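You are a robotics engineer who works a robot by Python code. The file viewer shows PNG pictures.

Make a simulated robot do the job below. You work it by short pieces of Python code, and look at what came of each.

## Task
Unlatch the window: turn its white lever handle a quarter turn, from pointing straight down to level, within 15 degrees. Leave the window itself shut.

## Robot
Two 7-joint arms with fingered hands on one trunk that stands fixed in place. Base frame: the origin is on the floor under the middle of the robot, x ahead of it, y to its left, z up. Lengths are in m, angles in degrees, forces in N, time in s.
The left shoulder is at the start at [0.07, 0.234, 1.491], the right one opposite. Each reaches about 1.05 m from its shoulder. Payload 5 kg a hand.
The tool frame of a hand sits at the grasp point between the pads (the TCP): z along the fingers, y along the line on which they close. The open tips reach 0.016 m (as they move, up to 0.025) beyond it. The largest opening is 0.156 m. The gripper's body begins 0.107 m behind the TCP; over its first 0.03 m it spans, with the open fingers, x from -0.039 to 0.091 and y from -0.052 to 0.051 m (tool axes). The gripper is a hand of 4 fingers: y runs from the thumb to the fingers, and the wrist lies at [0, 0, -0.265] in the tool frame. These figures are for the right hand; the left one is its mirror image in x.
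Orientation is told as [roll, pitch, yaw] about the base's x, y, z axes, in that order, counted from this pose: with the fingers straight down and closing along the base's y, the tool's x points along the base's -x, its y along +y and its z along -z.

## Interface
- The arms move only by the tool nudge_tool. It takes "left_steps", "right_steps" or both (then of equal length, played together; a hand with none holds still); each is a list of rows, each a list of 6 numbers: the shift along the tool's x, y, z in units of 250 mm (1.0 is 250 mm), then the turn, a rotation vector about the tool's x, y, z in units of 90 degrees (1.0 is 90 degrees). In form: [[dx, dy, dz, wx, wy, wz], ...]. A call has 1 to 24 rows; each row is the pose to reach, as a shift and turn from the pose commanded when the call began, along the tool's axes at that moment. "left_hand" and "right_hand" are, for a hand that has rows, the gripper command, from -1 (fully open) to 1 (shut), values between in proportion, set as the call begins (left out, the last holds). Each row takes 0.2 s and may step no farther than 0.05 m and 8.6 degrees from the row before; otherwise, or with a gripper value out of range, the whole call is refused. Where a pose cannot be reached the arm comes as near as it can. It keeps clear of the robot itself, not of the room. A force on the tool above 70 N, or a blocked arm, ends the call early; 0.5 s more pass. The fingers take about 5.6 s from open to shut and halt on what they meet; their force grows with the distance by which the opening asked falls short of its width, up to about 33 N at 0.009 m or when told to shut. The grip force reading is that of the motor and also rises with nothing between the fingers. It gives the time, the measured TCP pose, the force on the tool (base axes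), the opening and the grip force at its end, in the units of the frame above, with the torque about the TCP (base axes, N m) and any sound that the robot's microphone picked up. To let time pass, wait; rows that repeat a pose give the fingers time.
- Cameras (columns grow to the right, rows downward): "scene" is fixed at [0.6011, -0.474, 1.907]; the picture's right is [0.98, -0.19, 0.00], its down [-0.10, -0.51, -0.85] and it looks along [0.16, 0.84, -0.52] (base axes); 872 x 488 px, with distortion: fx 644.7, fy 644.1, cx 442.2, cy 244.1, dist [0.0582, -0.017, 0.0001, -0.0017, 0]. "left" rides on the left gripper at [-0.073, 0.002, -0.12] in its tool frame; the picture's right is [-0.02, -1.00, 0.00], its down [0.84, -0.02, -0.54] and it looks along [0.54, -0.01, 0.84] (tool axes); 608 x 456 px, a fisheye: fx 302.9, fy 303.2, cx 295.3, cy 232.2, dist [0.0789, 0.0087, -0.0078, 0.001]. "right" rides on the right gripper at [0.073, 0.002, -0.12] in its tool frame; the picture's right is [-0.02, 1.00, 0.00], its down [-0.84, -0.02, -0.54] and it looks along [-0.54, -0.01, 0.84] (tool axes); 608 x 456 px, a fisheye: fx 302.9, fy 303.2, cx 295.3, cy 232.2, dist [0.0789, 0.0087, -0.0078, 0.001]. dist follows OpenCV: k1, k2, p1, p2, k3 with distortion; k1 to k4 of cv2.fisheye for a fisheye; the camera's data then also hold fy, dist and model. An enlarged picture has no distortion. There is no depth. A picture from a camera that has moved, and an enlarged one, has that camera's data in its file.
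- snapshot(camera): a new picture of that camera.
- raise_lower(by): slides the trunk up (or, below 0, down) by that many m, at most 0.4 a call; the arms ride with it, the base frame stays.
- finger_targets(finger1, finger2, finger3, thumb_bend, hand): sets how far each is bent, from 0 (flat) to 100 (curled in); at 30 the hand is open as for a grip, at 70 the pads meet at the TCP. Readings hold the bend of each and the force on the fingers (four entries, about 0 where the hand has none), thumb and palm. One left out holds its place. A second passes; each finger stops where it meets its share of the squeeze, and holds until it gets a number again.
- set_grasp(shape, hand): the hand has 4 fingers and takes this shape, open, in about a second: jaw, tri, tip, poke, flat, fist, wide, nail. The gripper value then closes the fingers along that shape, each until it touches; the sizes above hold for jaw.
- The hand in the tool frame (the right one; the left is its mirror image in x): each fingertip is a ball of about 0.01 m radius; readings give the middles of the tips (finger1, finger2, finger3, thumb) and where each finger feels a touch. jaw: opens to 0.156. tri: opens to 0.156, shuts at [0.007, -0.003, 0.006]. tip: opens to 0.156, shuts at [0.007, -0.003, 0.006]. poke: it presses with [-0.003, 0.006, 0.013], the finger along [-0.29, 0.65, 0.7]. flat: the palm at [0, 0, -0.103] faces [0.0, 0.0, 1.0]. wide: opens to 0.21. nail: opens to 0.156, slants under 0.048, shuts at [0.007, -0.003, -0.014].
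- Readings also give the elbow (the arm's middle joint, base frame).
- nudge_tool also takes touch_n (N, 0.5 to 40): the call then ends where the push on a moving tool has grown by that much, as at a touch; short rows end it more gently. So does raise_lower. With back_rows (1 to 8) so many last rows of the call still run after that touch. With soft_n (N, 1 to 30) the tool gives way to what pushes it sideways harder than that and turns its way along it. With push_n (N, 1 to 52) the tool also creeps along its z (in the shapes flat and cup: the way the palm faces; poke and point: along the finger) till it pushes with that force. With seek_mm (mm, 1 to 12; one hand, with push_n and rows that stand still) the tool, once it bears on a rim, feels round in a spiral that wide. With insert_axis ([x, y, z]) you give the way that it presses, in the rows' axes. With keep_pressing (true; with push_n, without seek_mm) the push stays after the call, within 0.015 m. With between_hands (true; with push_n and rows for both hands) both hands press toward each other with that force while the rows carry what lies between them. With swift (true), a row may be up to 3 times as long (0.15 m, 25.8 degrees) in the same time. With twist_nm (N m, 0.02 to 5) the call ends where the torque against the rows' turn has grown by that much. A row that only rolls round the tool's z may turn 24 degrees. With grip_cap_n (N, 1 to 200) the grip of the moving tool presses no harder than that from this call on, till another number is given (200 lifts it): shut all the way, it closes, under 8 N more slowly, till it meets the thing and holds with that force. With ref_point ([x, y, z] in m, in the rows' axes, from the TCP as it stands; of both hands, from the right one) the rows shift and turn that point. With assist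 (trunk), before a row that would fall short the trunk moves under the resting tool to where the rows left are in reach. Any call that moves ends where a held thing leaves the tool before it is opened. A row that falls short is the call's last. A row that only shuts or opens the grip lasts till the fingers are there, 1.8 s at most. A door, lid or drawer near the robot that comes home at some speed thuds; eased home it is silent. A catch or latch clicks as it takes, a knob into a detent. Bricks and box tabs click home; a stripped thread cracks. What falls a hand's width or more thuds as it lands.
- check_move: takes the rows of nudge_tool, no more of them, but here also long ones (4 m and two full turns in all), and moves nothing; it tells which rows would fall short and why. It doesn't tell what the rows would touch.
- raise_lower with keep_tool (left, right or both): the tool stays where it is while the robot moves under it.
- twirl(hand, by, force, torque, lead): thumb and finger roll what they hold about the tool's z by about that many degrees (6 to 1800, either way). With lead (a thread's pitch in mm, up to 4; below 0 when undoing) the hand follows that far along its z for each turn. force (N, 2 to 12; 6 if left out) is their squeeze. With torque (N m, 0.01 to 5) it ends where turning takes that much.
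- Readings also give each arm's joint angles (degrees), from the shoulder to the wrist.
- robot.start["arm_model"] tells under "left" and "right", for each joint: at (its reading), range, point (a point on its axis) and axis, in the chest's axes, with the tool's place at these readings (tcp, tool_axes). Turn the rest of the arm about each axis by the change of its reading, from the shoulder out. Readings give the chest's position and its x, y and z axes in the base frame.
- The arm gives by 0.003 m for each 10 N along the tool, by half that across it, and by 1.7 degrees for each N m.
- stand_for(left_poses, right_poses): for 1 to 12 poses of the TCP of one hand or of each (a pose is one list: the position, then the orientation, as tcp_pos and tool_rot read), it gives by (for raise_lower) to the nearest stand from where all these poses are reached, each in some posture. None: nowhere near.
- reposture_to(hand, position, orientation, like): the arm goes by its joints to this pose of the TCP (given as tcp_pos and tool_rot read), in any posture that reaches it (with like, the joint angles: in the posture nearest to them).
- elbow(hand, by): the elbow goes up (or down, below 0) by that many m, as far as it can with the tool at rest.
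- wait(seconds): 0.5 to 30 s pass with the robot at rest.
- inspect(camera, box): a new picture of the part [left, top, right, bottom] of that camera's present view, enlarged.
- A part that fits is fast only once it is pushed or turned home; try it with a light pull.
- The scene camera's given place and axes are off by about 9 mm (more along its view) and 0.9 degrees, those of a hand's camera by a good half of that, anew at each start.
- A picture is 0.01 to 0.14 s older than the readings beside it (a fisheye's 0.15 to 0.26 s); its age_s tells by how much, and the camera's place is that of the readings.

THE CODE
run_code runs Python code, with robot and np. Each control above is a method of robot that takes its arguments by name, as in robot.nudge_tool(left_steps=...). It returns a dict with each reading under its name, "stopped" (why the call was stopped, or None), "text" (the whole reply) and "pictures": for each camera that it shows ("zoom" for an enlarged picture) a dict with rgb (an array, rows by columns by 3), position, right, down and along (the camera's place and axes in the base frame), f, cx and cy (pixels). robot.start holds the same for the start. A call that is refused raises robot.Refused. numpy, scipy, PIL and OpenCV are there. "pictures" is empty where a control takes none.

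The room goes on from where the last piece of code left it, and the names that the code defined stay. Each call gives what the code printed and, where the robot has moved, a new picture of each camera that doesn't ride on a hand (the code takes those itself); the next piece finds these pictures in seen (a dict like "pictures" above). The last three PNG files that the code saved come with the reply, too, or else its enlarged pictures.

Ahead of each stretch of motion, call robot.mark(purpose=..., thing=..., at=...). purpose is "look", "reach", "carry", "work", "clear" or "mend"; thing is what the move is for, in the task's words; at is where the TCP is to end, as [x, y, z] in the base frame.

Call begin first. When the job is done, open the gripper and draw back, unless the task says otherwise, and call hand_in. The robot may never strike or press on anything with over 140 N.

Request:
begin()

```text
The code runs in /workdir/runs/start0.
clock: 0.0
left_tcp_pos: [0.4739, 0.2469, 1.513]
left_tool_rot: [0.0, 0.0, 0.1]
left_wrist_force: [0.4, 0.5, -0.1]
left_torque: [0.02, -0.01, -0.01]
left_gripper_width: 0.1559
left_grip_force: 0.0
left_shape: jaw
left_bend: [30.0, 30.0, 30.0, 30.0]
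left_finger forces: [0.0, 0.1, 0.0, 0.1, 0.0, 0.0]
left_fingertips: [[-0.0218, 0.088, 0.0063], [0.0213, 0.0878, 0.0062], [0.0214, -0.0884, 0.0061], [-0.0209, -0.0883, 0.0055]]
left_joint angles: [-6.1, 131.7, 26.2, 104.8, -45.6, 93.2, -61.5]
left_elbow: [0.1276, 0.485, 1.7335]
right_tcp_pos: [0.523, -0.1122, 1.5129]
right_tool_rot: [0.0, 0.0, 0.1]
right_wrist_force: [-0.1, -0.3, -0.1]
right_torque: [-0.04, -0.03, -0.01]
right_gripper_width: 0.156
right_grip_force: 0.1
right_shape: jaw
right_bend: [30.0, 30.0, 30.0, 30.0]
right_finger forces: [0.0, 0.0, 0.0, 0.1, 0.0, 0.0]
right_fingertips: [[0.0221, 0.0872, 0.0059], [-0.0223, 0.0868, 0.0059], [-0.0218, -0.0868, 0.0059], [0.0211, -0.0866, 0.0064]]
right_joint angles: [125.4, 43.2, -97.4, 92.2, -63.2, 105.7, 141.1]
right_elbow: [0.3028, -0.4518, 1.6455]
trunk travel left (down, up): [-0.877, 0.063]
chest position: [0.0006, 0.0014, 1.4903]
chest axes: [[1.0, 0.0, -0.0001], [0.0, 1.0, 0.0], [0.0001, 0.0, 1.0]]
at 0 s; pictures: scene
```

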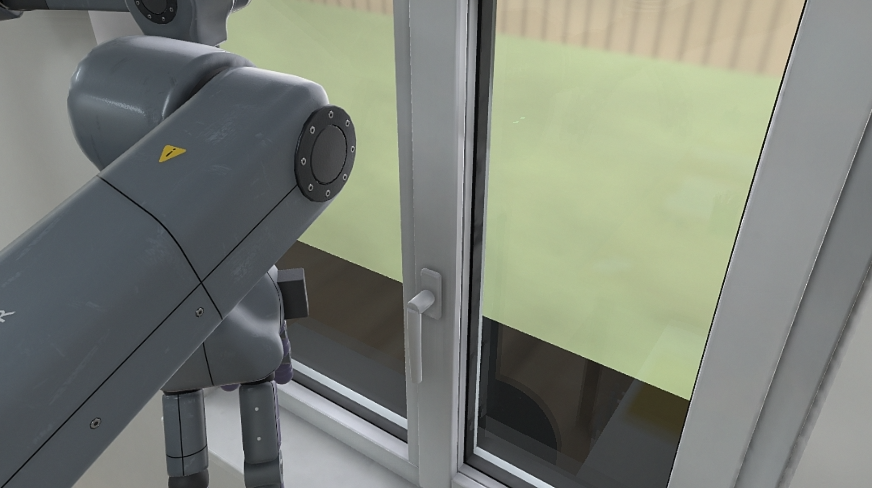

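```python
from PIL import Image
import json
print(robot.start.keys())
print(robot.start['arm_model'])
for k,p in robot.start['pictures'].items():
    print(k,{a:b for a,b in p.items() if a!='rgb'})
L=robot.snapshot(camera='left');R=robot.snapshot(camera='right')
for n,r in (('left',L),('right',R)):
    for k,p in r['pictures'].items():
        print(k,{a:b for a,b in p.items() if a!='rgb'})
        Image.fromarray(p['rgb']).save(f'{n}0.png')
Z=robot.inspect(camera='scene',box=[350,250,500,400])
p=Z['pictures']['zoom'];print({a:b for a,b in p.items() if a!='rgb'},p['rgb'].shape)
Image.fromarray(p['rgb']).save('z0.png')
```

```text
dict_keys(['stopped', 'text', 'clock', 'left_tcp_pos', 'left_tool_rot', 'left_wrist_force', 'left_torque', 'left_gripper_width', 'left_grip_force', 'left_shape', 'left_bend', 'left_finger forces', 'left_fingertips', 'left_joint angles', 'left_elbow', 'right_tcp_pos', 'right_tool_rot', 'right_wrist_force', 'right_torque', 'right_gripper_width', 'right_grip_force', 'right_shape', 'right_bend', 'right_finger forces', 'right_fingertips', 'right_joint angles', 'right_elbow', 'trunk travel left (down, up)', 'chest position', 'chest axes', 'pictures', 'arm_model'])
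{'left': {'at': [-6.1, 131.7, 26.22, 104.81, -45.56, 93.17, -61.53], 'range': [[-66.0, 170.0], [-23.0, 147.0], [-147.0, 147.0], [2.0, 144.0], [-164.0, 164.0], [-115.0, 115.0], [-172.0, 172.0]], 'point': [[0.0698, 0.1569, 0.0001], [0.0698, 0.2335, 0.0001], [0.0772, 0.3122, 0.0698], [0.125, 0.4862, 0.2402], [0.2538, 0.4432, 0.2707], [0.4739, 0.247, 0.2868], [0.4739, 0.247, 0.2318]], 'axis': [[0.0, -1.0, 0.0], [0.9944, 0.0, -0.1061], [-0.0706, -0.7466, -0.6615], [0.3683, 0.5968, -0.7128], [-0.8782, 0.4751, -0.056], [0.4758, 0.8796, 0.0], [-0.0007, 0.0003, 1.0]], 'slides': [False, False, False, False, False, False, False], 'tcp': [0.4741, 0.2469, 0.0222], 'tool_axes': [[-1.0, -0.001, -0.0007], [-0.001, 1.0, -0.0003], [0.0007, -0.0003, -1.0]]}, 'right': {'at': [125.37, 43.18, -97.44, 92.22, -63.24, 105.71, 141.11], 'range': [[-66.0, 170.0], [-23.0, 147.0], [-147.0, 147.0], [2.0, 144.0], [-164.0, 164.0], [-115.0, 115.0], [-172.0, 172.0]], 'point': [[0.0698, -0.1571, 0.0001], [0.0698, -0.2337, 0.0001], [0.1325, -0.3058, 0.0446], [0.2993, -0.4504, 0.1579], [0.4014, -0.3707, 0.2087], [0.5224, -0.1128, 0.2866], [0.5224, -0.1128, 0.2316]], 'axis': [[0.0, -1.0, 0.0], [0.579, 0.0, -0.8153], [0.5945, -0.6844, 0.4222], [-0.5019, 0.0944, 0.8597], [0.6047, 0.749, 0.2708], [-0.7781, 0.6281, 0.0005], [-0.0003, 0.0004, -1.0]], 'slides': [False, False, False, False, False, False, False], 'tcp': [0.5223, -0.1127, 0.022], 'tool_axes': [[-1.0, 0.0003, 0.0003], [0.0003, 1.0, 0.0004], [-0.0003, 0.0004, -1.0]]}}
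scene {'position': array([ 0.6011, -0.474 ,  1.907 ]), 'right': array([ 0.9814, -0.1921,  0.    ]), 'down': array([-0.1008, -0.5149, -0.8513]), 'along': array([ 0.1635,  0.8354, -0.5247]), 'f': 644.7, 'cx': 442.2, 'cy': 244.1, 'fy': 644.1, 'dist': array([ 0.0582, -0.017 ,  0.0001, -0.0017,  0.    ]), 'model': 'radial', 'age_s': 0.027}
right {'position': array([ 0.4499, -0.1101,  1.6324]), 'right': array([0.0243, 0.9997, 0.0021]), 'down': array([ 0.8395, -0.0215,  0.543 ]), 'along': array([ 0.5428, -0.0114, -0.8398]), 'f': 302.9, 'cx': 295.3, 'cy': 232.2, 'fy': 303.2, 'dist': array([ 0.0789,  0.0087, -0.0078,  0.001 ]), 'model': 'fisheye', 'age_s': 0.174}
left {'position': array([0.5463, 0.2489, 1.6347]), 'right': array([ 2.500e-02, -9.997e-01, -5.000e-04]), 'down': array([-0.8385, -0.0213,  0.5444]), 'along': array([-0.5443, -0.0132, -0.8388]), 'f': 302.9, 'cx': 295.3, 'cy': 232.2, 'fy': 303.2, 'dist': array([ 0.0789,  0.0087, -0.0078,  0.001 ]), 'model': 'fisheye', 'age_s': 0.211}
left {'position': array([0.5463, 0.2489, 1.6347]), 'right': array([ 2.500e-02, -9.997e-01, -5.000e-04]), 'down': array([-0.8385, -0.0213,  0.5444]), 'along': array([-0.5443, -0.0132, -0.8388]), 'f': 302.9, 'cx': 295.3, 'cy': 232.2, 'fy': 303.2, 'dist': array([ 0.0789,  0.0087, -0.0078,  0.001 ]), 'model': 'fisheye', 'age_s': 0.211}
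right {'position': array([ 0.4499, -0.1101,  1.6324]), 'right': array([0.0243, 0.9997, 0.0021]), 'down': array([ 0.8395, -0.0215,  0.543 ]), 'along': array([ 0.5428, -0.0114, -0.8398]), 'f': 302.9, 'cx': 295.3, 'cy': 232.2, 'fy': 303.2, 'dist': array([ 0.0789,  0.0087, -0.0078,  0.001 ]), 'model': 'fisheye', 'age_s': 0.174}
{'position': array([ 0.6011, -0.474 ,  1.907 ]), 'right': array([ 0.9814, -0.1921,  0.    ]), 'down': array([-0.1008, -0.5149, -0.8513]), 'along': array([ 0.1635,  0.8354, -0.5247]), 'f': 2099.5, 'cx': 491.6, 'cy': -19.2, 'age_s': 0.027} (487, 872, 3)
at 0 s; pictures: left0.png, right0.png, z0.png
```

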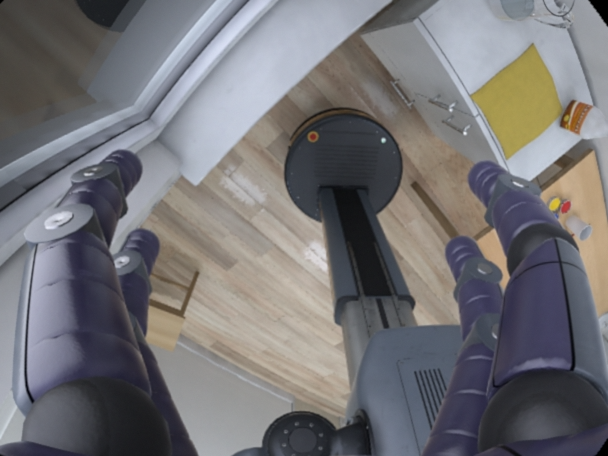

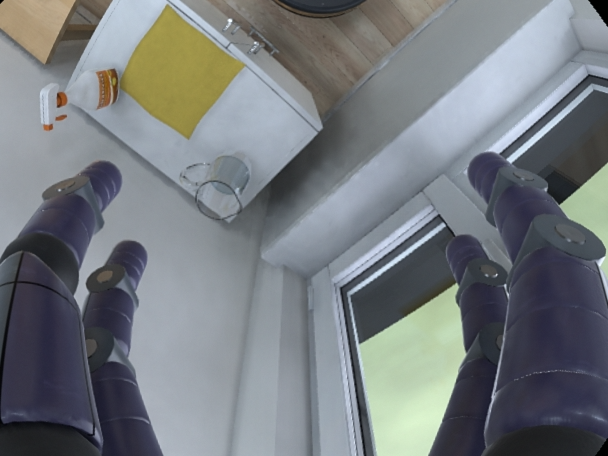

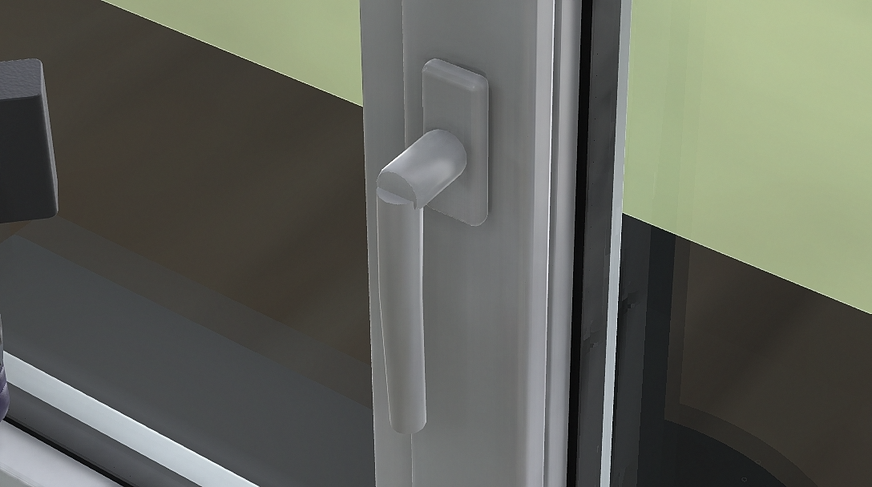

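```python
import cv2
from scipy.spatial.transform import Rotation as Rot
np.set_printoptions(precision=4,suppress=True)
def ray(p,u,v):
    K=np.array([[p['f'],0,p['cx']],[0,p.get('fy',p['f']),p['cy']],[0,0,1.]])
    pt=np.array([[[u,v]]],float)
    m=p.get('model')
    if m=='fisheye': x,y=cv2.fisheye.undistortPoints(pt,K,np.array(p['dist'],float))[0,0]
    elif m=='radial': x,y=cv2.undistortPoints(pt,K,np.array(p['dist'],float))[0,0]
    else: x,y=(u-p['cx'])/K[0,0],(v-p['cy'])/K[1,1]
    d=x*np.array(p['right'])+y*np.array(p['down'])+np.array(p['along'])
    return np.array(p['position']),d/np.linalg.norm(d)
def proj(p,P):
    P=np.atleast_2d(P).astype(float)
    K=np.array([[p['f'],0,p['cx']],[0,p.get('fy',p['f']),p['cy']],[0,0,1.]])
    Q=(P-np.array(p['position']))@np.array([p['right'],p['down'],p['along']]).T
    m=p.get('model')
    if m=='fisheye':
        r=np.hypot(Q[:,0],Q[:,1]);th=np.arctan2(r,Q[:,2]);k=p['dist']
        td=th*(1+k[0]*th**2+k[1]*th**4+k[2]*th**6+k[3]*th**8)
        return np.c_[K[0,0]*td*Q[:,0]/r+K[0,2],K[1,1]*td*Q[:,1]/r+K[1,2]]
    d=np.array(p['dist'],float) if m=='radial' else np.zeros(5)
    return cv2.projectPoints(Q,np.zeros(3),np.zeros(3),K,d)[0][:,0]
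def tri(rays):
    A=np.zeros((3,3));b=np.zeros(3)
    for o,d in rays:
        M=np.eye(3)-np.outer(d,d);A+=M;b+=M@o
    P=np.linalg.solve(A,b)
    return P,[np.linalg.norm(np.cross(P-o,d)) for o,d in rays]
S0=robot.start['pictures']['scene'];L0=L['pictures']['left'];R0=R['pictures']['right'];Z0=Z['pictures']['zoom']
def zoom(cam,box,name):
    p=robot.inspect(camera=cam,box=box)['pictures']['zoom'];Image.fromarray(p['rgb']).save(name);print(name,{a:b for a,b in p.items() if a!='rgb'},p['rgb'].shape);return p
Za=zoom('scene',[280,320,580,488],'za.png')
Zb=zoom('right',[290,130,530,330],'zb.png')
Zc=zoom('left',[0,0,300,225],'zc.png')
```

```text
za.png {'position': array([ 0.6011, -0.474 ,  1.907 ]), 'right': array([ 0.9814, -0.1921,  0.    ]), 'down': array([-0.1008, -0.5149, -0.8513]), 'along': array([ 0.1635,  0.8354, -0.5247]), 'f': 1881.5, 'cx': 470.6, 'cy': -220.1, 'age_s': 0.027} (487, 872, 3)
zb.png {'position': array([ 0.4499, -0.1101,  1.6324]), 'right': array([0.0243, 0.9997, 0.0021]), 'down': array([ 0.8395, -0.0215,  0.543 ]), 'along': array([ 0.5428, -0.0114, -0.8398]), 'f': 628.6, 'cx': 11.0, 'cy': 309.7, 'age_s': 0.174} (608, 608, 3)
zc.png {'position': array([0.5463, 0.2489, 1.6347]), 'right': array([ 0.025 , -0.9997, -0.0005]), 'down': array([-0.8385, -0.0213,  0.5444]), 'along': array([-0.5443, -0.0132, -0.8388]), 'f': 281.1, 'cx': 602.7, 'cy': 602.7, 'age_s': 0.211} (608, 608, 3)
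at 0 s; pictures: za.png, zb.png, zc.png
```

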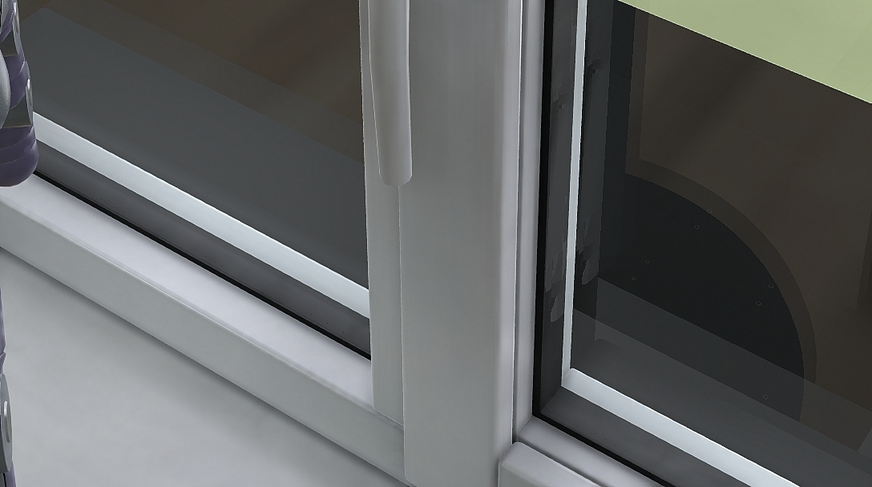

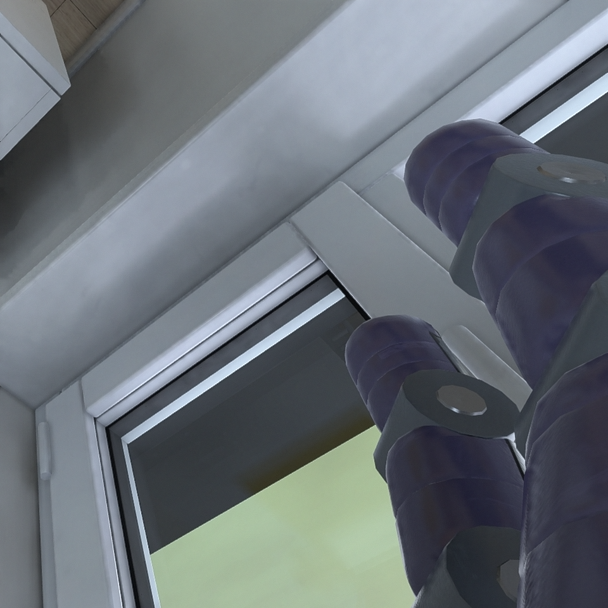

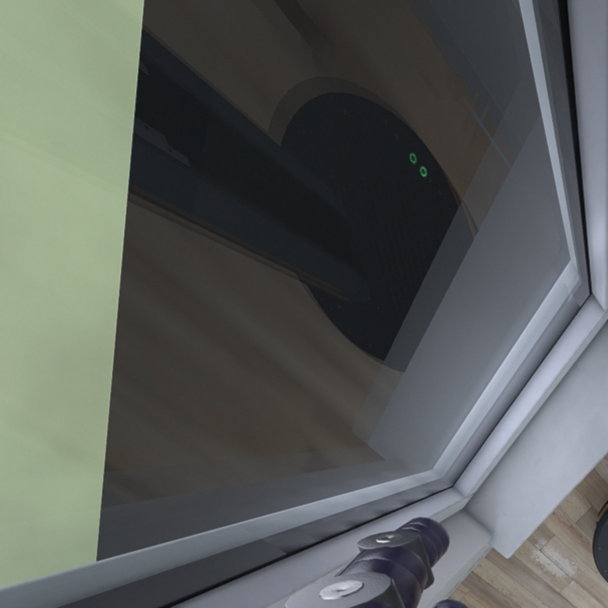

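```python
def hdir(p,a,b):
    n=np.cross(ray(p,*a)[1],ray(p,*b)[1]);d=np.cross(n,[0,0,1]);d/=np.linalg.norm(d)
    if d[0]<0:d=-d
    return np.degrees(np.arctan2(d[1],d[0]))
print(hdir(Za,(35,172),(371,360)),hdir(Za,(35,111),(369,292)),hdir(Za,(572,369),(797,486)),hdir(Za,(35,111),(797,486)))
print(hdir(S0,(298,240),(690,400)))
print(hdir(Zb,(97,418),(320,259)),hdir(Zb,(128,443),(345,296)),hdir(Zb,(128,443),(607,93)),hdir(Zb,(151,554),(375,425)))
print(tri([ray(Za,563,385),ray(Zb,345,296)]))
print(tri([ray(Za,572,369),ray(Zb,338,289)]))
print(tri([ray(Za,533,414),ray(Zb,329,270)]))
print(tri([ray(Za,514,442),ray(Zb,308,247)]))
print(tri([ray(Za,397,180),ray(Zb,455,329)]))
Zd=zoom('right',[440,190,520,280],'zd.png')
Ze=zoom('scene',[390,260,470,340],'ze.png')
Zf=zoom('scene',[380,310,460,390],'zf.png')
```

```text
-45.630089908933435 -45.81825091613745 -45.195863239376415 -43.60635276784498
-45.407431144231175
-45.65084525305408 -45.55082809666318 -43.1482549168743 -45.645123280683904
(array([0.79  , 0.2164, 1.0843]), [np.float64(0.008229545900696246), np.float64(0.008229545900696062)])
(array([0.7949, 0.2232, 1.0742]), [np.float64(0.0013017493105574375), np.float64(0.0013017493105574563)])
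(array([0.7699, 0.205 , 1.0713]), [np.float64(0.003461183154289007), np.float64(0.003461183154288737)])
(array([0.7538, 0.1894, 1.0608]), [np.float64(0.0033005713346728424), np.float64(0.0033005713346727474)])
(array([0.6937, 0.1772, 1.2861]), [np.float64(0.004180263016397425), np.float64(0.00418026301639716)])
zd.png {'position': array([ 0.4499, -0.1101,  1.6324]), 'right': array([0.0243, 0.9997, 0.0021]), 'down': array([ 0.8395, -0.0215,  0.543 ]), 'along': array([ 0.5428, -0.0114, -0.8398]), 'f': 1673.9, 'cx': -849.0, 'cy': 285.5, 'age_s': 0.174} (608, 608, 3)
ze.png {'position': array([ 0.6011, -0.474 ,  1.907 ]), 'right': array([ 0.9814, -0.1921,  0.    ]), 'down': array([-0.1008, -0.5149, -0.8513]), 'along': array([ 0.1635,  0.8354, -0.5247]), 'f': 3929.2, 'cx': 510.3, 'cy': -97.0, 'age_s': 0.027} (487, 872, 3)
zf.png {'position': array([ 0.6011, -0.474 ,  1.907 ]), 'right': array([ 0.9814, -0.1921,  0.    ]), 'down': array([-0.1008, -0.5149, -0.8513]), 'along': array([ 0.1635,  0.8354, -0.5247]), 'f': 3937.1, 'cx': 570.9, 'cy': -402.1, 'age_s': 0.027} (487, 872, 3)
at 0 s; pictures: zd.png, ze.png, zf.png
```

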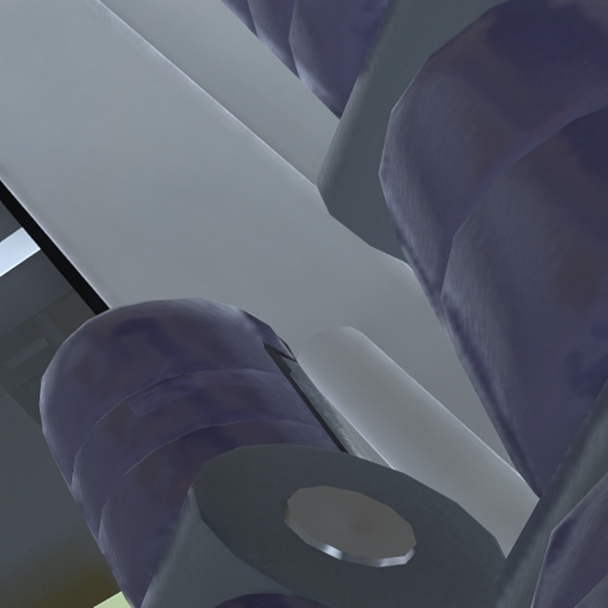

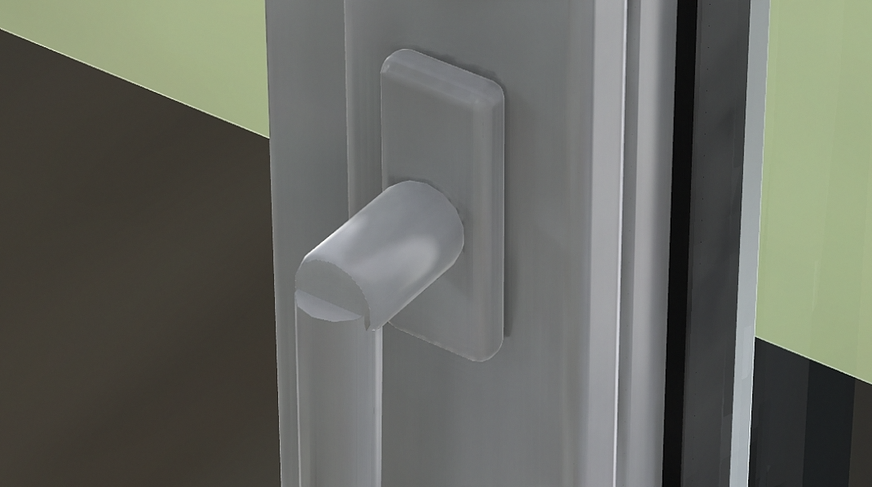

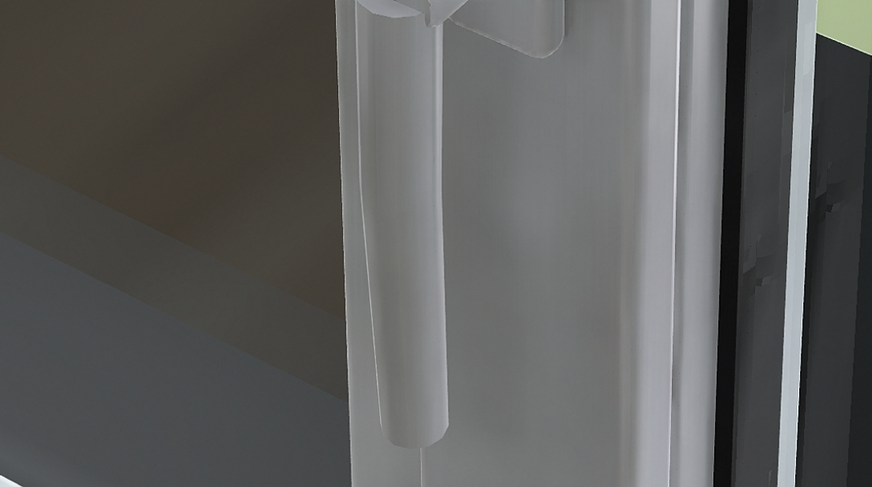

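```python
a=np.radians(44.5);n=np.array([np.cos(a),np.sin(a),0]);t=np.array([np.sin(a),-np.cos(a),0]);up=np.array([0,0,1.])
W=np.array([t,n,up])
E,e=tri([ray(Zf,415,428),ray(Zd,328,345)]);print('end',E,W@E,e)
def onplane(p,u,v,d):
    o,r=ray(p,u,v);s=(d-n@o)/(n@r);return o+s*r
def ont(p,u,v,d):
    o,r=ray(p,u,v);s=(d-t@o)/(t@r);return o+s*r
tt=t@E
for nm,uv in dict(neckfront=(333,298),neckbase=(425,222),platetop=(438,85),platebot=(441,348),levertop=(338,303)).items():
    print(nm,W@ont(Ze,*uv,tt))
print('sash corner',W@np.array([0.7538,0.1894,1.0608]))
AM=robot.start['arm_model']
def fk(q,hand='right',chest=np.array(robot.start['chest position'])):
    m=AM[hand];Rm=np.eye(3);p=np.zeros(3);pts=[]
    for i in range(7):
        ax=np.array(m['axis'][i]);ax=ax/np.linalg.norm(ax);c=np.array(m['point'][i])
        pts.append(Rm@c+p+chest)
        Ri=Rot.from_rotvec(ax*np.radians(q[i]-m['at'][i])).as_matrix()
        p=p+Rm@(c-Ri@c);Rm=Rm@Ri
    return Rm@np.array(m['tcp'])+p+chest,Rm@np.array(m['tool_axes']).T,pts
R00=np.diag([-1.,1,-1])
def rpy2R(r): return Rot.from_euler('xyz',r,degrees=True).as_matrix()@R00
def R2rpy(Rm): return Rot.from_matrix(Rm@R00.T).as_euler('xyz',degrees=True)
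def rows_for(p0,Rm0,poses):
    return [list(np.r_[Rm0.T@(p-p0)/0.25,Rot.from_matrix(Rm0.T@Rm).as_rotvec()/(np.pi/2)]) for p,Rm in poses]
p0=np.array(robot.start['right_tcp_pos']);Rs=rpy2R(robot.start['right_tool_rot'])
Rdown=np.c_[-up,np.cross(n,-up),n];Rup=np.c_[up,np.cross(n,up),n]
piv=W.T@np.array([tt,0.617,1.41])
def interp(pa,Ra,pb,Rb,ss):
    rv=Rot.from_matrix(Ra.T@Rb).as_rotvec()
    return [(pa+(pb-pa)*s,Ra@Rot.from_rotvec(rv*s).as_matrix()) for s in ss]
def arc(pg,Rg,piv,angs):
    out=[]
    for an in angs:
        Q=Rot.from_rotvec(-n*np.radians(an)).as_matrix();out.append((piv+Q@(pg-piv),Q@Rg))
    return out
def track(q,poses):
    q=np.array(q,float);out=[];rg=np.array(AM['right']['range'])
    for p,Rm in poses:
        for it in range(30):
            pc,Rc,_=fk(q);e=np.r_[p-pc,0.3*Rot.from_matrix(Rm@Rc.T).as_rotvec()]
            if np.linalg.norm(e)<1e-4:break
            J=np.zeros((6,7))
            for i in range(7):
                qq=q.copy();qq[i]+=0.1;p2,R2,_=fk(qq);J[:,i]=np.r_[p2-pc,0.3*Rot.from_matrix(R2@Rc.T).as_rotvec()]/0.1
            q=np.clip(q+np.clip(np.linalg.pinv(J)@e,-5,5),rg[:,0],rg[:,1])
        out.append((q.copy(),np.linalg.norm(e)))
    return out
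pg=piv-0.06*up
for nm,Rg in (('down',Rdown),('up',Rup)):
    pre=pg-0.10*n
    print(nm,np.degrees(np.linalg.norm(Rot.from_matrix(Rs.T@Rg).as_rotvec())))
    poses=interp(p0,Rs,pre,Rg,np.linspace(0,1,9)[1:])+[(pg,Rg)]+arc(pg,Rg,piv,[30,60,90])
    for (q,e),(p,_) in zip(track(robot.start['right_joint angles'],poses),poses):print(np.round(q),round(e,4),p,fk(q)[2][3])
    print(robot.check_move(right_steps=rows_for(p0,Rs,poses))['text'])
```

```text
end [0.6926 0.1728 1.2916] [0.3622 0.6152 1.2916] [np.float64(0.0035563691985162817), np.float64(0.003556369198516338)]
neckfront [0.3622 0.6111 1.4109]
neckbase [0.3622 0.6439 1.4105]
platetop [0.3622 0.6492 1.4428]
platebot [0.3622 0.6492 1.3732]
levertop [0.3622 0.6128 1.4086]
sash corner [0.3933 0.6704 1.0608]
down 98.20779907020761
[123.  47. -95. 100. -69.  95. 141.] 0.0 [ 0.5355 -0.0852  1.4925] [ 0.2928 -0.4653  1.6344]
[121.  50. -93. 108. -77.  84. 141.] 0.0 [ 0.5479 -0.0581  1.4722] [ 0.2864 -0.4808  1.6174]
[117.  53. -92. 116. -86.  73. 142.] 0.0001 [ 0.5604 -0.0311  1.4518] [ 0.2807 -0.4941  1.5987]
[114.  56. -92. 122. -98.  61. 145.] 0.0 [ 0.5728 -0.0041  1.4314] [ 0.277  -0.5038  1.5805]
[ 110.   57.  -94.  127. -114.   50.  151.] 0.0 [0.5853 0.0229 1.4111] [ 0.278  -0.5077  1.565 ]
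[ 104.   56.  -96.  130. -136.   42.  161.] 0.0 [0.5977 0.05   1.3907] [ 0.2881 -0.505   1.543 ]
[  89.   55.  -90.  131. -163.   37.  170.] 0.0001 [0.6102 0.077  1.3704] [ 0.3011 -0.4993  1.4874]
[  35.   44.  -47.  124. -164.   23.  129.] 0.0026 [0.6226 0.104  1.35  ] [ 0.2423 -0.4576  1.2801]
[  44.   30.  -53.  107. -164.   23.  126.] 0.0001 [0.6939 0.1741 1.35  ] [ 0.307  -0.3833  1.2765]
[  52.   34.  -58.  105. -164.   20.  104.] 0.0001 [0.715  0.1527 1.358 ] [ 0.322  -0.4061  1.3143]
[  61.   38.  -64.  105. -164.   19.   82.] 0.0001 [0.7304 0.1371 1.38  ] [ 0.3361 -0.423   1.3577]
[  70.   40.  -70.  105. -164.   20.   59.] 0.0002 [0.736  0.1313 1.41  ] [ 0.3472 -0.4322  1.4015]
every row is in reach
right fingertips at the last pose, as now bent (base frame): [[0.756, 0.119, 1.323], [0.725, 0.15, 1.323], [0.725, 0.15, 1.497], [0.756, 0.119, 1.497]]
up 149.00768116263274
[120.  46. -97.  92. -57.  97. 152.] 0.0 [ 0.5355 -0.0852  1.4925] [ 0.3028 -0.4638  1.6206]
[114.  51. -96.  94. -52.  86. 161.] 0.0001 [ 0.5479 -0.0581  1.4722] [ 0.2979 -0.4835  1.5887]
[107.  56. -95.  99. -48.  72. 170.] 0.0 [ 0.5604 -0.0311  1.4518] [ 0.2856 -0.5044  1.5551]
[ 110.   60. -107.  106.  -39.   52.  172.] 0.0068 [ 0.5728 -0.0041  1.4314] [ 0.2626 -0.5218  1.5519]
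[ 111.   63. -116.  114.  -28.   31.  172.] 0.001 [0.5853 0.0229 1.4111] [ 0.2504 -0.5312  1.5435]
[  95.   64. -109.  121.  -17.   10.  167.] 0.0 [0.5977 0.05   1.3907] [ 0.2534 -0.534   1.4965]
[ 61.  59. -83. 123. -21.  -8. 168.] 0.0 [0.6102 0.077  1.3704] [ 0.2568 -0.5154  1.3923]
[ 37.  44. -67. 121. -32. -23. 172.] 0.0001 [0.6226 0.104  1.35  ] [ 0.2436 -0.4567  1.2803]
[ 45.  30. -70. 105. -28. -23. 169.] 0.0 [0.6939 0.1741 1.35  ] [ 0.3046 -0.3799  1.2715]
[ 56.  35. -78. 102. -35. -21. 158.] 0.0001 [0.715  0.1527 1.358 ] [ 0.328  -0.4088  1.326 ]
[ 70.  39. -89. 101. -41. -21. 144.] 0.0 [0.7304 0.1371 1.38  ] [ 0.3469 -0.4271  1.3898]
[  86.   40. -102.  101.  -43.  -23.  129.] 0.0 [0.736  0.1313 1.41  ] [ 0.3594 -0.4327  1.4618]
every row is in reach
right fingertips at the last pose, as now bent (base frame): [[0.725, 0.15, 1.497], [0.756, 0.119, 1.497], [0.756, 0.119, 1.323], [0.725, 0.15, 1.323]]
at 0 s; pictures: scene
```

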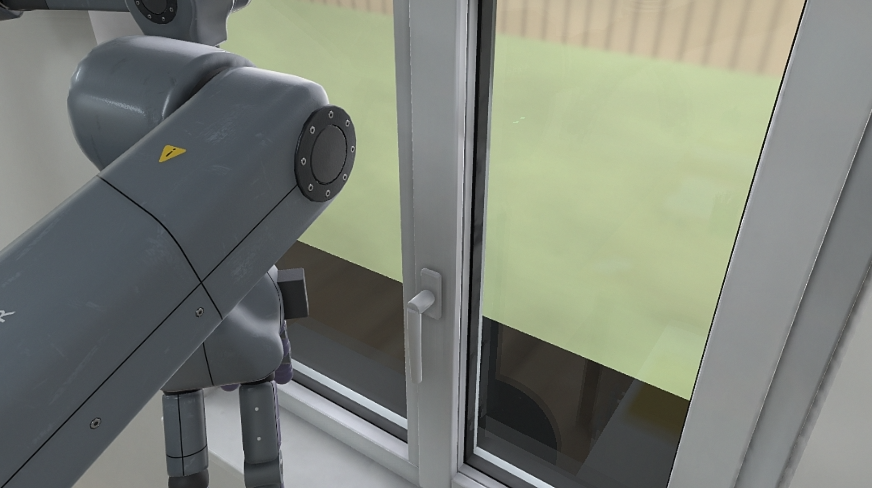

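```python
pg=piv-0.065*up
for nm,Rg in (('down',Rdown),('up',Rup)):
    pre=pg-0.09*n
    poses=interp(p0,Rs,pre,Rg,np.linspace(0,1,13)[1:])+[(pg,Rg)]+arc(pg,Rg,piv,[-15,-30,-45,-60,-75,-90])
    print(nm,'CW',robot.check_move(right_steps=rows_for(p0,Rs,poses))['text'])
    poses=interp(p0,Rs,pre,Rg,np.linspace(0,1,13)[1:])+[(pg,Rg)]+arc(pg,Rg,piv,[15,30,45,60,75,92])
    poses.append((poses[-1][0]-0.12*n,poses[-1][1]))
    c=robot.check_move(right_steps=rows_for(p0,Rs,poses));print(nm,'CCW',{k:v for k,v in c.items() if k!='pictures'})
    # clearance from the left hand and window
    box=np.array([[x,y,z] for x in(-.042,.042) for y in(-.097,.097) for z in(-.165,-.08,.016)]+[[.095,y,-.12] for y in(-.03,.03)])
    lp=np.array(robot.start['left_tcp_pos'])
    lb=np.array([[x,y,z] for x in(-.042,0,.042) for y in np.linspace(-.097,.097,5) for z in np.linspace(-.016,.27,10)])+lp
    print([ (round(min(np.linalg.norm(lb-(p+Rm@b),axis=1).min() for b in box),3), round(max(n@(p+Rm@b) for b in box),3)) for p,Rm in poses])
```

```text
down CW every row is in reach
right fingertips at the last pose, as now bent (base frame): [[0.638, 0.24, 1.497], [0.668, 0.208, 1.497], [0.668, 0.208, 1.323], [0.637, 0.24, 1.323]]
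down CCW {'stopped': None, 'text': 'every row is in reach\nright fingertips at the last pose, as now bent (base frame): [[0.675, 0.029, 1.326], [0.645, 0.061, 1.324], [0.641, 0.065, 1.498], [0.671, 0.034, 1.5]]', 'every row is in reach': '', 'right fingertips at the last pose, as now bent (base frame)': [[0.675, 0.029, 1.326], [0.645, 0.061, 1.324], [0.641, 0.065, 1.498], [0.671, 0.034, 1.5]]}
[(np.float64(0.149), np.float64(0.411)), (np.float64(0.135), np.float64(0.428)), (np.float64(0.121), np.float64(0.444)), (np.float64(0.107), np.float64(0.458)), (np.float64(0.096), np.float64(0.472)), (np.float64(0.085), np.float64(0.484)), (np.float64(0.076), np.float64(0.495)), (np.float64(0.065), np.float64(0.505)), (np.float64(0.064), np.float64(0.515)), (np.float64(0.073), np.float64(0.525)), (np.float64(0.09), np.float64(0.534)), (np.float64(0.114), np.float64(0.543)), (np.float64(0.112), np.float64(0.633)), (np.float64(0.137), np.float64(0.633)), (np.float64(0.161), np.float64(0.633)), (np.float64(0.182), np.float64(0.633)), (np.float64(0.178), np.float64(0.633)), (np.float64(0.156), np.float64(0.633)), (np.float64(0.129), np.float64(0.633)), (np.float64(0.134), np.float64(0.513))]
up CW right hand would fall short: row 16, 17, 18, 19 (row 16: the arm would meet the robot's body; short by 0.008 m and 160.0 degrees; another posture of the arm reaches the last pose; with assist the robot looks for a place from which the rows are in reach)
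right fingertips at the last pose, as now bent (base frame): [[0.668, 0.208, 1.323], [0.637, 0.24, 1.323], [0.638, 0.24, 1.497], [0.668, 0.208, 1.497]]
up CCW {'stopped': None, 'text': 'every row is in reach\nright fingertips at the last pose, as now bent (base frame): [[0.641, 0.065, 1.498], [0.671, 0.034, 1.5], [0.675, 0.029, 1.326], [0.645, 0.061, 1.324]]', 'every row is in reach': '', 'right fingertips at the last pose, as now bent (base frame)': [[0.641, 0.065, 1.498], [0.671, 0.034, 1.5], [0.675, 0.029, 1.326], [0.645, 0.061, 1.324]]}
[(np.float64(0.141), np.float64(0.417)), (np.float64(0.121), np.float64(0.439)), (np.float64(0.112), np.float64(0.459)), (np.float64(0.114), np.float64(0.475)), (np.float64(0.125), np.float64(0.489)), (np.float64(0.141), np.float64(0.5)), (np.float64(0.155), np.float64(0.509)), (np.float64(0.135), np.float64(0.521)), (np.float64(0.12), np.float64(0.53)), (np.float64(0.114), np.float64(0.536)), (np.float64(0.118), np.float64(0.54)), (np.float64(0.114), np.float64(0.543)), (np.float64(0.099), np.float64(0.633)), (np.float64(0.1), np.float64(0.633)), (np.float64(0.104), np.float64(0.633)), (np.float64(0.111), np.float64(0.633)), (np.float64(0.11), np.float64(0.633)), (np.float64(0.103), np.float64(0.633)), (np.float64(0.099), np.float64(0.633)), (np.float64(0.134), np.float64(0.513))]
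at 0 s; pictures: scene
```

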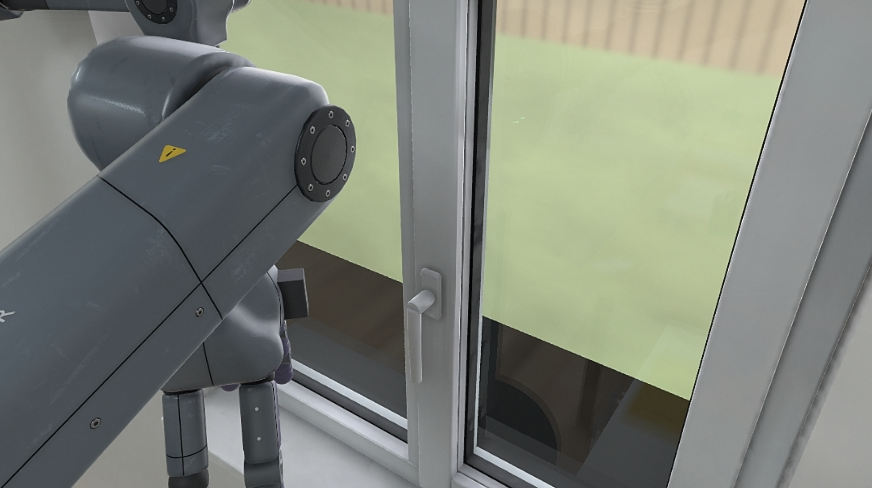

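```python
Rg=Rdown;pre=pg-0.09*n
def ease(N):
    s=np.linspace(0,1,N+1)[1:];return 3*s**2-2*s**3
robot.mark(purpose='reach',thing='white lever handle',at=[float(x) for x in pg])
poses=interp(p0,Rs,pre,Rg,ease(18))
r=robot.nudge_tool(right_steps=rows_for(p0,Rs,poses),right_hand=0.1)
print(r['text'])
cmd=(pre,Rg)
R1=robot.snapshot(camera='right')['pictures']['right'];Image.fromarray(R1['rgb']).save('r1.png')
print(proj(R1,[piv,E]))
```

```text
clock: 4.7
left_tcp_pos: [0.474, 0.2472, 1.5129]
left_tool_rot: [0.0, 0.0, 0.1]
left_wrist_force: [0.2, -0.3, 0.2]
left_torque: [0.01, 0.03, 0.01]
left_gripper_width: 0.1559
left_grip_force: 0.0
left_shape: jaw
left_bend: [30.0, 30.0, 30.0, 30.0]
left_finger forces: [0.0, 0.0, 0.0, 0.0, 0.1, 0.0]
left_fingertips: [[-0.0218, 0.088, 0.0063], [0.0213, 0.0878, 0.0062], [0.0214, -0.0884, 0.0061], [-0.0209, -0.0883, 0.0055]]
left_joint angles: [-6.1, 131.7, 26.2, 104.8, -45.6, 93.1, -61.6]
left_elbow: [0.1276, 0.485, 1.7335]
right_tcp_pos: [0.6294, 0.1103, 1.3448]
right_tool_rot: [97.6, -89.9, -53.2]
right_wrist_force: [-0.1, -0.2, 0.7]
right_torque: [0.02, 0.04, -0.03]
right_gripper_width: 0.0698
right_grip_force: 0.1
right_shape: jaw
right_bend: [52.0, 52.0, 52.0, 52.0]
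right_finger forces: [0.0, 0.0, 0.0, 0.0, 0.0, 0.0]
right_fingertips: [[0.0218, 0.0433, 0.006], [-0.0227, 0.0444, 0.0058], [-0.022, -0.0446, 0.0058], [0.0216, -0.0451, 0.0065]]
right_joint angles: [33.6, 41.3, -46.6, 121.9, -164.5, 23.2, 127.5]
right_elbow: [0.2434, -0.4483, 1.2736]
right joints allow a turn about the tool's z of: [130.0, -300.0]
trunk travel left (down, up): [-0.877, 0.063]
chest position: [0.0004, 0.0016, 1.4906]
chest axes: [[1.0, -0.0001, 0.0], [0.0001, 1.0, -0.0002], [0.0, 0.0002, 1.0]]
[[299.267  233.4607]
 [295.2394  84.0043]]
at 5 s; pictures: scene, r1.png
```

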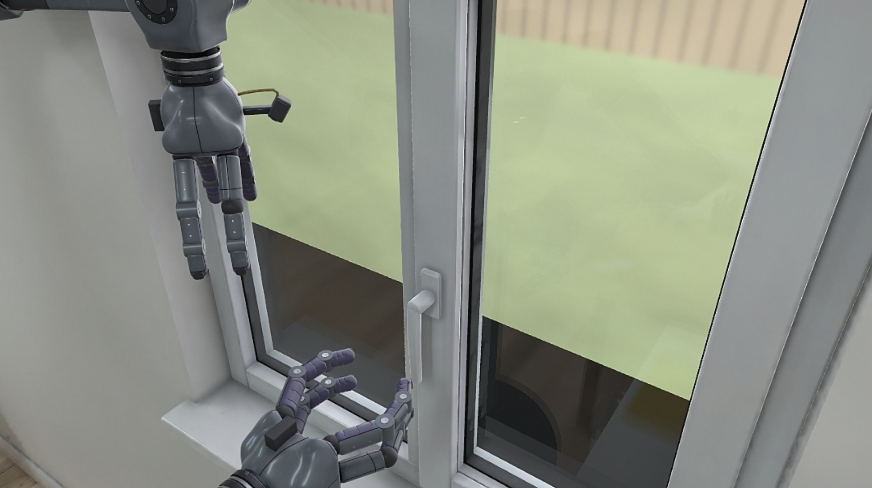

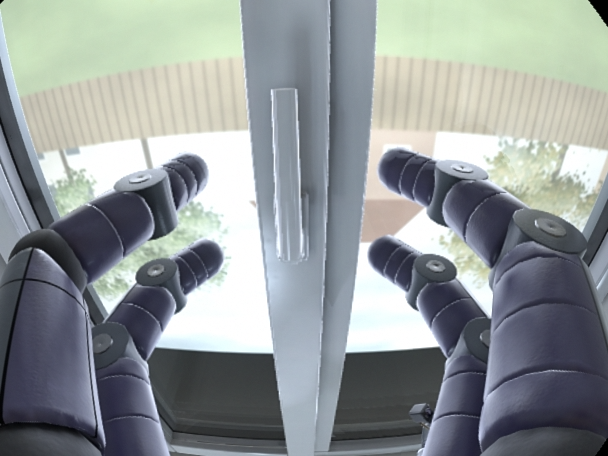

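```python
r1=r;S1=seen['scene']
Zg=zoom('right',[190,70,400,280],'zg.png')
Zh=zoom('scene',[300,300,460,440],'zh.png')
def tips(r,h):
    return np.array(r[h+'_tcp_pos'])+np.array(r[h+'_fingertips'])@rpy2R(r[h+'_tool_rot']).T
print(proj(Zh,tips(r1,'right')));print(proj(S1,tips(r1,'left')));print(proj(R1,tips(r1,'right')))
im=Zh['rgb'].copy()
for P in tips(r1,'right'):
    u,v=proj(Zh,P)[0];rad=0.01*Zh['f']/((P-Zh['position'])@Zh['along']);cv2.circle(im,(int(u),int(v)),int(rad),(255,0,0),1)
Image.fromarray(im).save('zh.png')
im=cv2.resize(R1['rgb'],None,fx=2,fy=2,interpolation=cv2.INTER_CUBIC)
for P in tips(r1,'right'):
    u,v=proj(R1,P)[0];rad=0.01*R1['f']/np.linalg.norm(P-R1['position']);cv2.circle(im,(int(2*u),int(2*v)),int(2*rad),(255,0,0),1)
Image.fromarray(im[100:700,250:950]).save('r1b.png')
```

```text
zg.png {'position': array([0.5419, 0.0274, 1.2712]), 'right': array([-0.6962,  0.7173,  0.0282]), 'down': array([-0.3749, -0.3969,  0.8378]), 'along': array([0.612 , 0.5727, 0.5453]), 'f': 786.2, 'cx': 304.7, 'cy': 474.2, 'age_s': 0.173} (608, 608, 3)
zh.png {'position': array([ 0.6011, -0.474 ,  1.907 ]), 'right': array([ 0.9814, -0.1921,  0.    ]), 'down': array([-0.1008, -0.5149, -0.8513]), 'along': array([ 0.1635,  0.8354, -0.5247]), 'f': 2254.3, 'cx': 652.3, 'cy': -194.9, 'age_s': 0.027} (487, 872, 3)
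[[332.9325 291.6555]
 [321.0567 198.4379]
 [520.3605 301.251 ]
 [526.4389 393.0365]]
[[248.7431 195.4773]
 [214.8086 198.2878]
 [198.7347 271.2565]
 [238.9892 266.5592]]
[[390.2782 174.2165]
 [381.1139 252.7818]
 [214.2409 254.8673]
 [198.2304 178.6658]]
at 5 s; pictures: zg.png, zh.png, r1b.png
```

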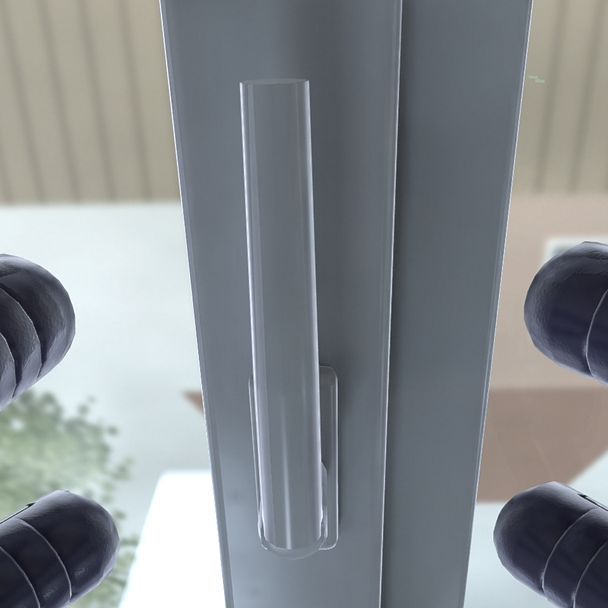

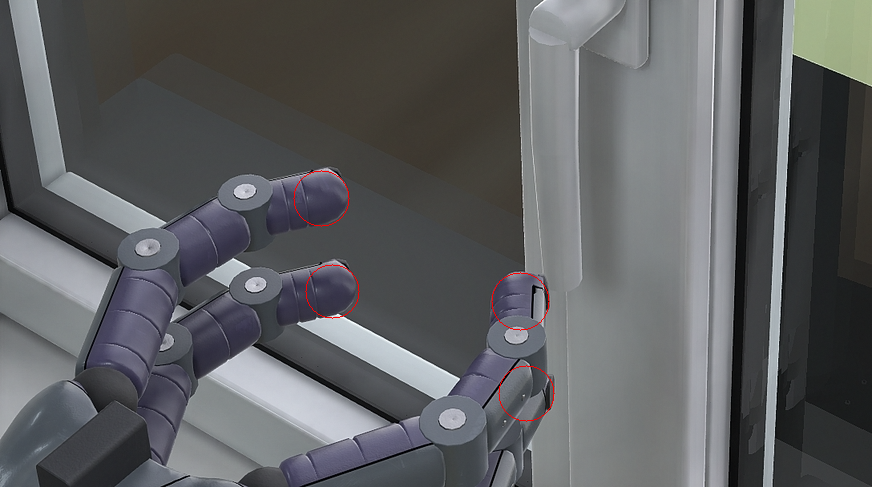

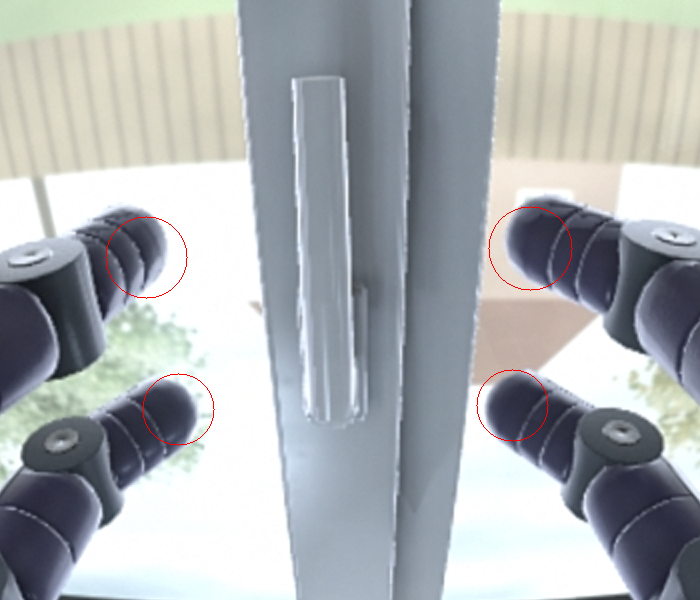

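```python
from scipy.optimize import least_squares
obs=np.array([[545,236],[520,406],[163,412],[127,245]],float);obs=(obs+[250,100])/2
def adj(p,x):
    q=dict(p);B=np.array([p['right'],p['down'],p['along']]).T;Bn=B@Rot.from_rotvec(x[3:]).as_matrix()
    q['position']=p['position']+B@x[:3];q['right'],q['down'],q['along']=Bn.T;return q
sol=least_squares(lambda x:np.r_[((proj(adj(R1,x),tips(r1,'right'))-obs)/2.5).ravel(),x[:3]/[.003,.003,.005],x[3:]/np.radians(.4)],np.zeros(6))
print(sol.x,sol.fun)
for nm,C in (('raw',Zg),('adj',adj(Zg,sol.x))):
    print(nm)
    for k,(A,ua,ub) in dict(end=(Zf,(415,428),(274.5,81.5)),levertopfront=(Ze,(316,316),(291,549)),necktop=(Ze,(333,263),(291,558)),
        platebot=(Ze,(441,348),(293,369)),platetop=(Ze,(438,85),(299,549))).items():
        P,e=tri([ray(A,*ua),ray(C,*ub)]);print(k,W@P,round(e[0],4))
    # vertical edges of the sash stile
    def vline(pa,ua,pb,ub):
        o1,d1=ray(pa,*ua);o2,d2=ray(pb,*ub);s=np.linalg.solve(np.c_[d1[:2],-d2[:2]],(o2-o1)[:2]);return (W@(o1+s[0]*d1))[:2]
    print('stile left',vline(Ze,(346,100),C,(393,250)),'right',vline(Ze,(622,200),C,(187,250)))
    print('lever mid',vline(Zf,(401,190),C,(284,320)),'low',vline(Zf,(414,410),C,(275,100)),'top',vline(Zf,(400,40),C,(291,500)))
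    print('width',(W@onplane(C,250,320,.615)),(W@onplane(C,318,320,.615)))
```

```text
[ 0.0006  0.0005  0.0103 -0.0004  0.001  -0.0004] [-0.6159  0.1293  0.1478 -0.0085  0.3362 -0.3527  0.2918  0.2802  0.2027
  0.181   2.066  -0.0642  0.1474 -0.0539]
raw
end [0.3682 0.6078 1.2947] 0.0011
levertopfront [0.3702 0.5943 1.4208] 0.0005
necktop [0.3704 0.6008 1.4298] 0.0001
platebot [0.3688 0.6398 1.3824] 0.0001
platetop [0.3701 0.6364 1.4538] 0.0013
stile left [0.3362 0.6515] right [0.4022 0.6589]
lever mid [0.3692 0.6027] low [0.3691 0.6052] top [0.3696 0.6034]
width [0.3793 0.615  1.3552] [0.3602 0.615  1.3557]
adj
end [0.3687 0.6052 1.2987] 0.0007
levertopfront [0.3695 0.5947 1.4204] 0.0008
necktop [0.3696 0.6013 1.4294] 0.0004
platebot [0.3686 0.6388 1.3836] 0.0011
platetop [0.3694 0.6368 1.4535] 0.0016
stile left [0.3364 0.6512] right [0.4006 0.6614]
lever mid [0.3683 0.6039] low [0.3683 0.6063] top [0.3686 0.6046]
width [0.378  0.615  1.3581] [0.3596 0.615  1.3585]
at 5 s; pictures: none, as the robot has not moved
```

```python
def show(r):
    print('stopped',r['stopped'],'clock',r['clock'])
    print('tcp(t,n,z)',W@np.array(r['right_tcp_pos']),'turn',np.degrees(Rot.from_matrix(rpy2R(r['right_tool_rot'])@Rdown.T).as_rotvec())@W.T)
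    print('F(t,n,z)',W@np.array(r['right_wrist_force']),'T',W@np.array(r['right_torque']))
    print('\n'.join(l for l in r['text'].split('\n') if not l.startswith(('left','chest','trunk'))))
piv=W.T@np.array([0.369,0.601,1.418]);pg=piv-0.076*up
robot.mark(purpose='reach',thing='white lever handle',at=[float(x) for x in pg])
r=robot.nudge_tool(right_steps=rows_for(*cmd,interp(*cmd,pg,Rg,ease(7))),right_hand=0.45)
show(r);cmd=(pg,Rg)
R2=robot.snapshot(camera='right')['pictures']['right'];Image.fromarray(R2['rgb']).save('r2.png')
Zi=zoom('scene',[340,260,480,400],'zi.png')
```

```text
stopped None clock 6.7
tcp(t,n,z) [0.3694 0.6    1.3414] turn [ 0.0324  0.3987 -0.3   ]
F(t,n,z) [ 0.0701  0.0713 -0.6   ] T [ 0.0212  0.0073 -0.02  ]
clock: 6.7
right_tcp_pos: [0.6869, 0.1571, 1.3414]
right_tool_rot: [94.5, -89.6, -50.3]
right_wrist_force: [0.1, 0.0, -0.6]
right_torque: [0.02, -0.01, -0.02]
right_gripper_width: 0.0438
right_grip_force: 0.0
right_shape: jaw
right_bend: [59.0, 59.0, 59.0, 59.0]
right_finger forces: [0.0, 0.0, 0.0, 0.1, 0.0, 0.0]
right_fingertips: [[0.0219, 0.0309, 0.0054], [-0.022, 0.0311, 0.0057], [-0.0224, -0.031, 0.0058], [0.0223, -0.0319, 0.0059]]
right_joint angles: [32.6, 26.0, -42.9, 106.9, -152.1, 21.6, 104.4]
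right_elbow: [0.2661, -0.3685, 1.2305]
right joints allow a turn about the tool's z of: [110.0, -300.0]
zi.png {'position': array([ 0.6011, -0.474 ,  1.907 ]), 'right': array([ 0.9814, -0.1921,  0.    ]), 'down': array([-0.1008, -0.5149, -0.8513]), 'along': array([ 0.1635,  0.8354, -0.5247]), 'f': 2250.4, 'cx': 547.9, 'cy': -55.6, 'age_s': 0.022} (487, 872, 3)
at 7 s; pictures: scene, r2.png, zi.png
```

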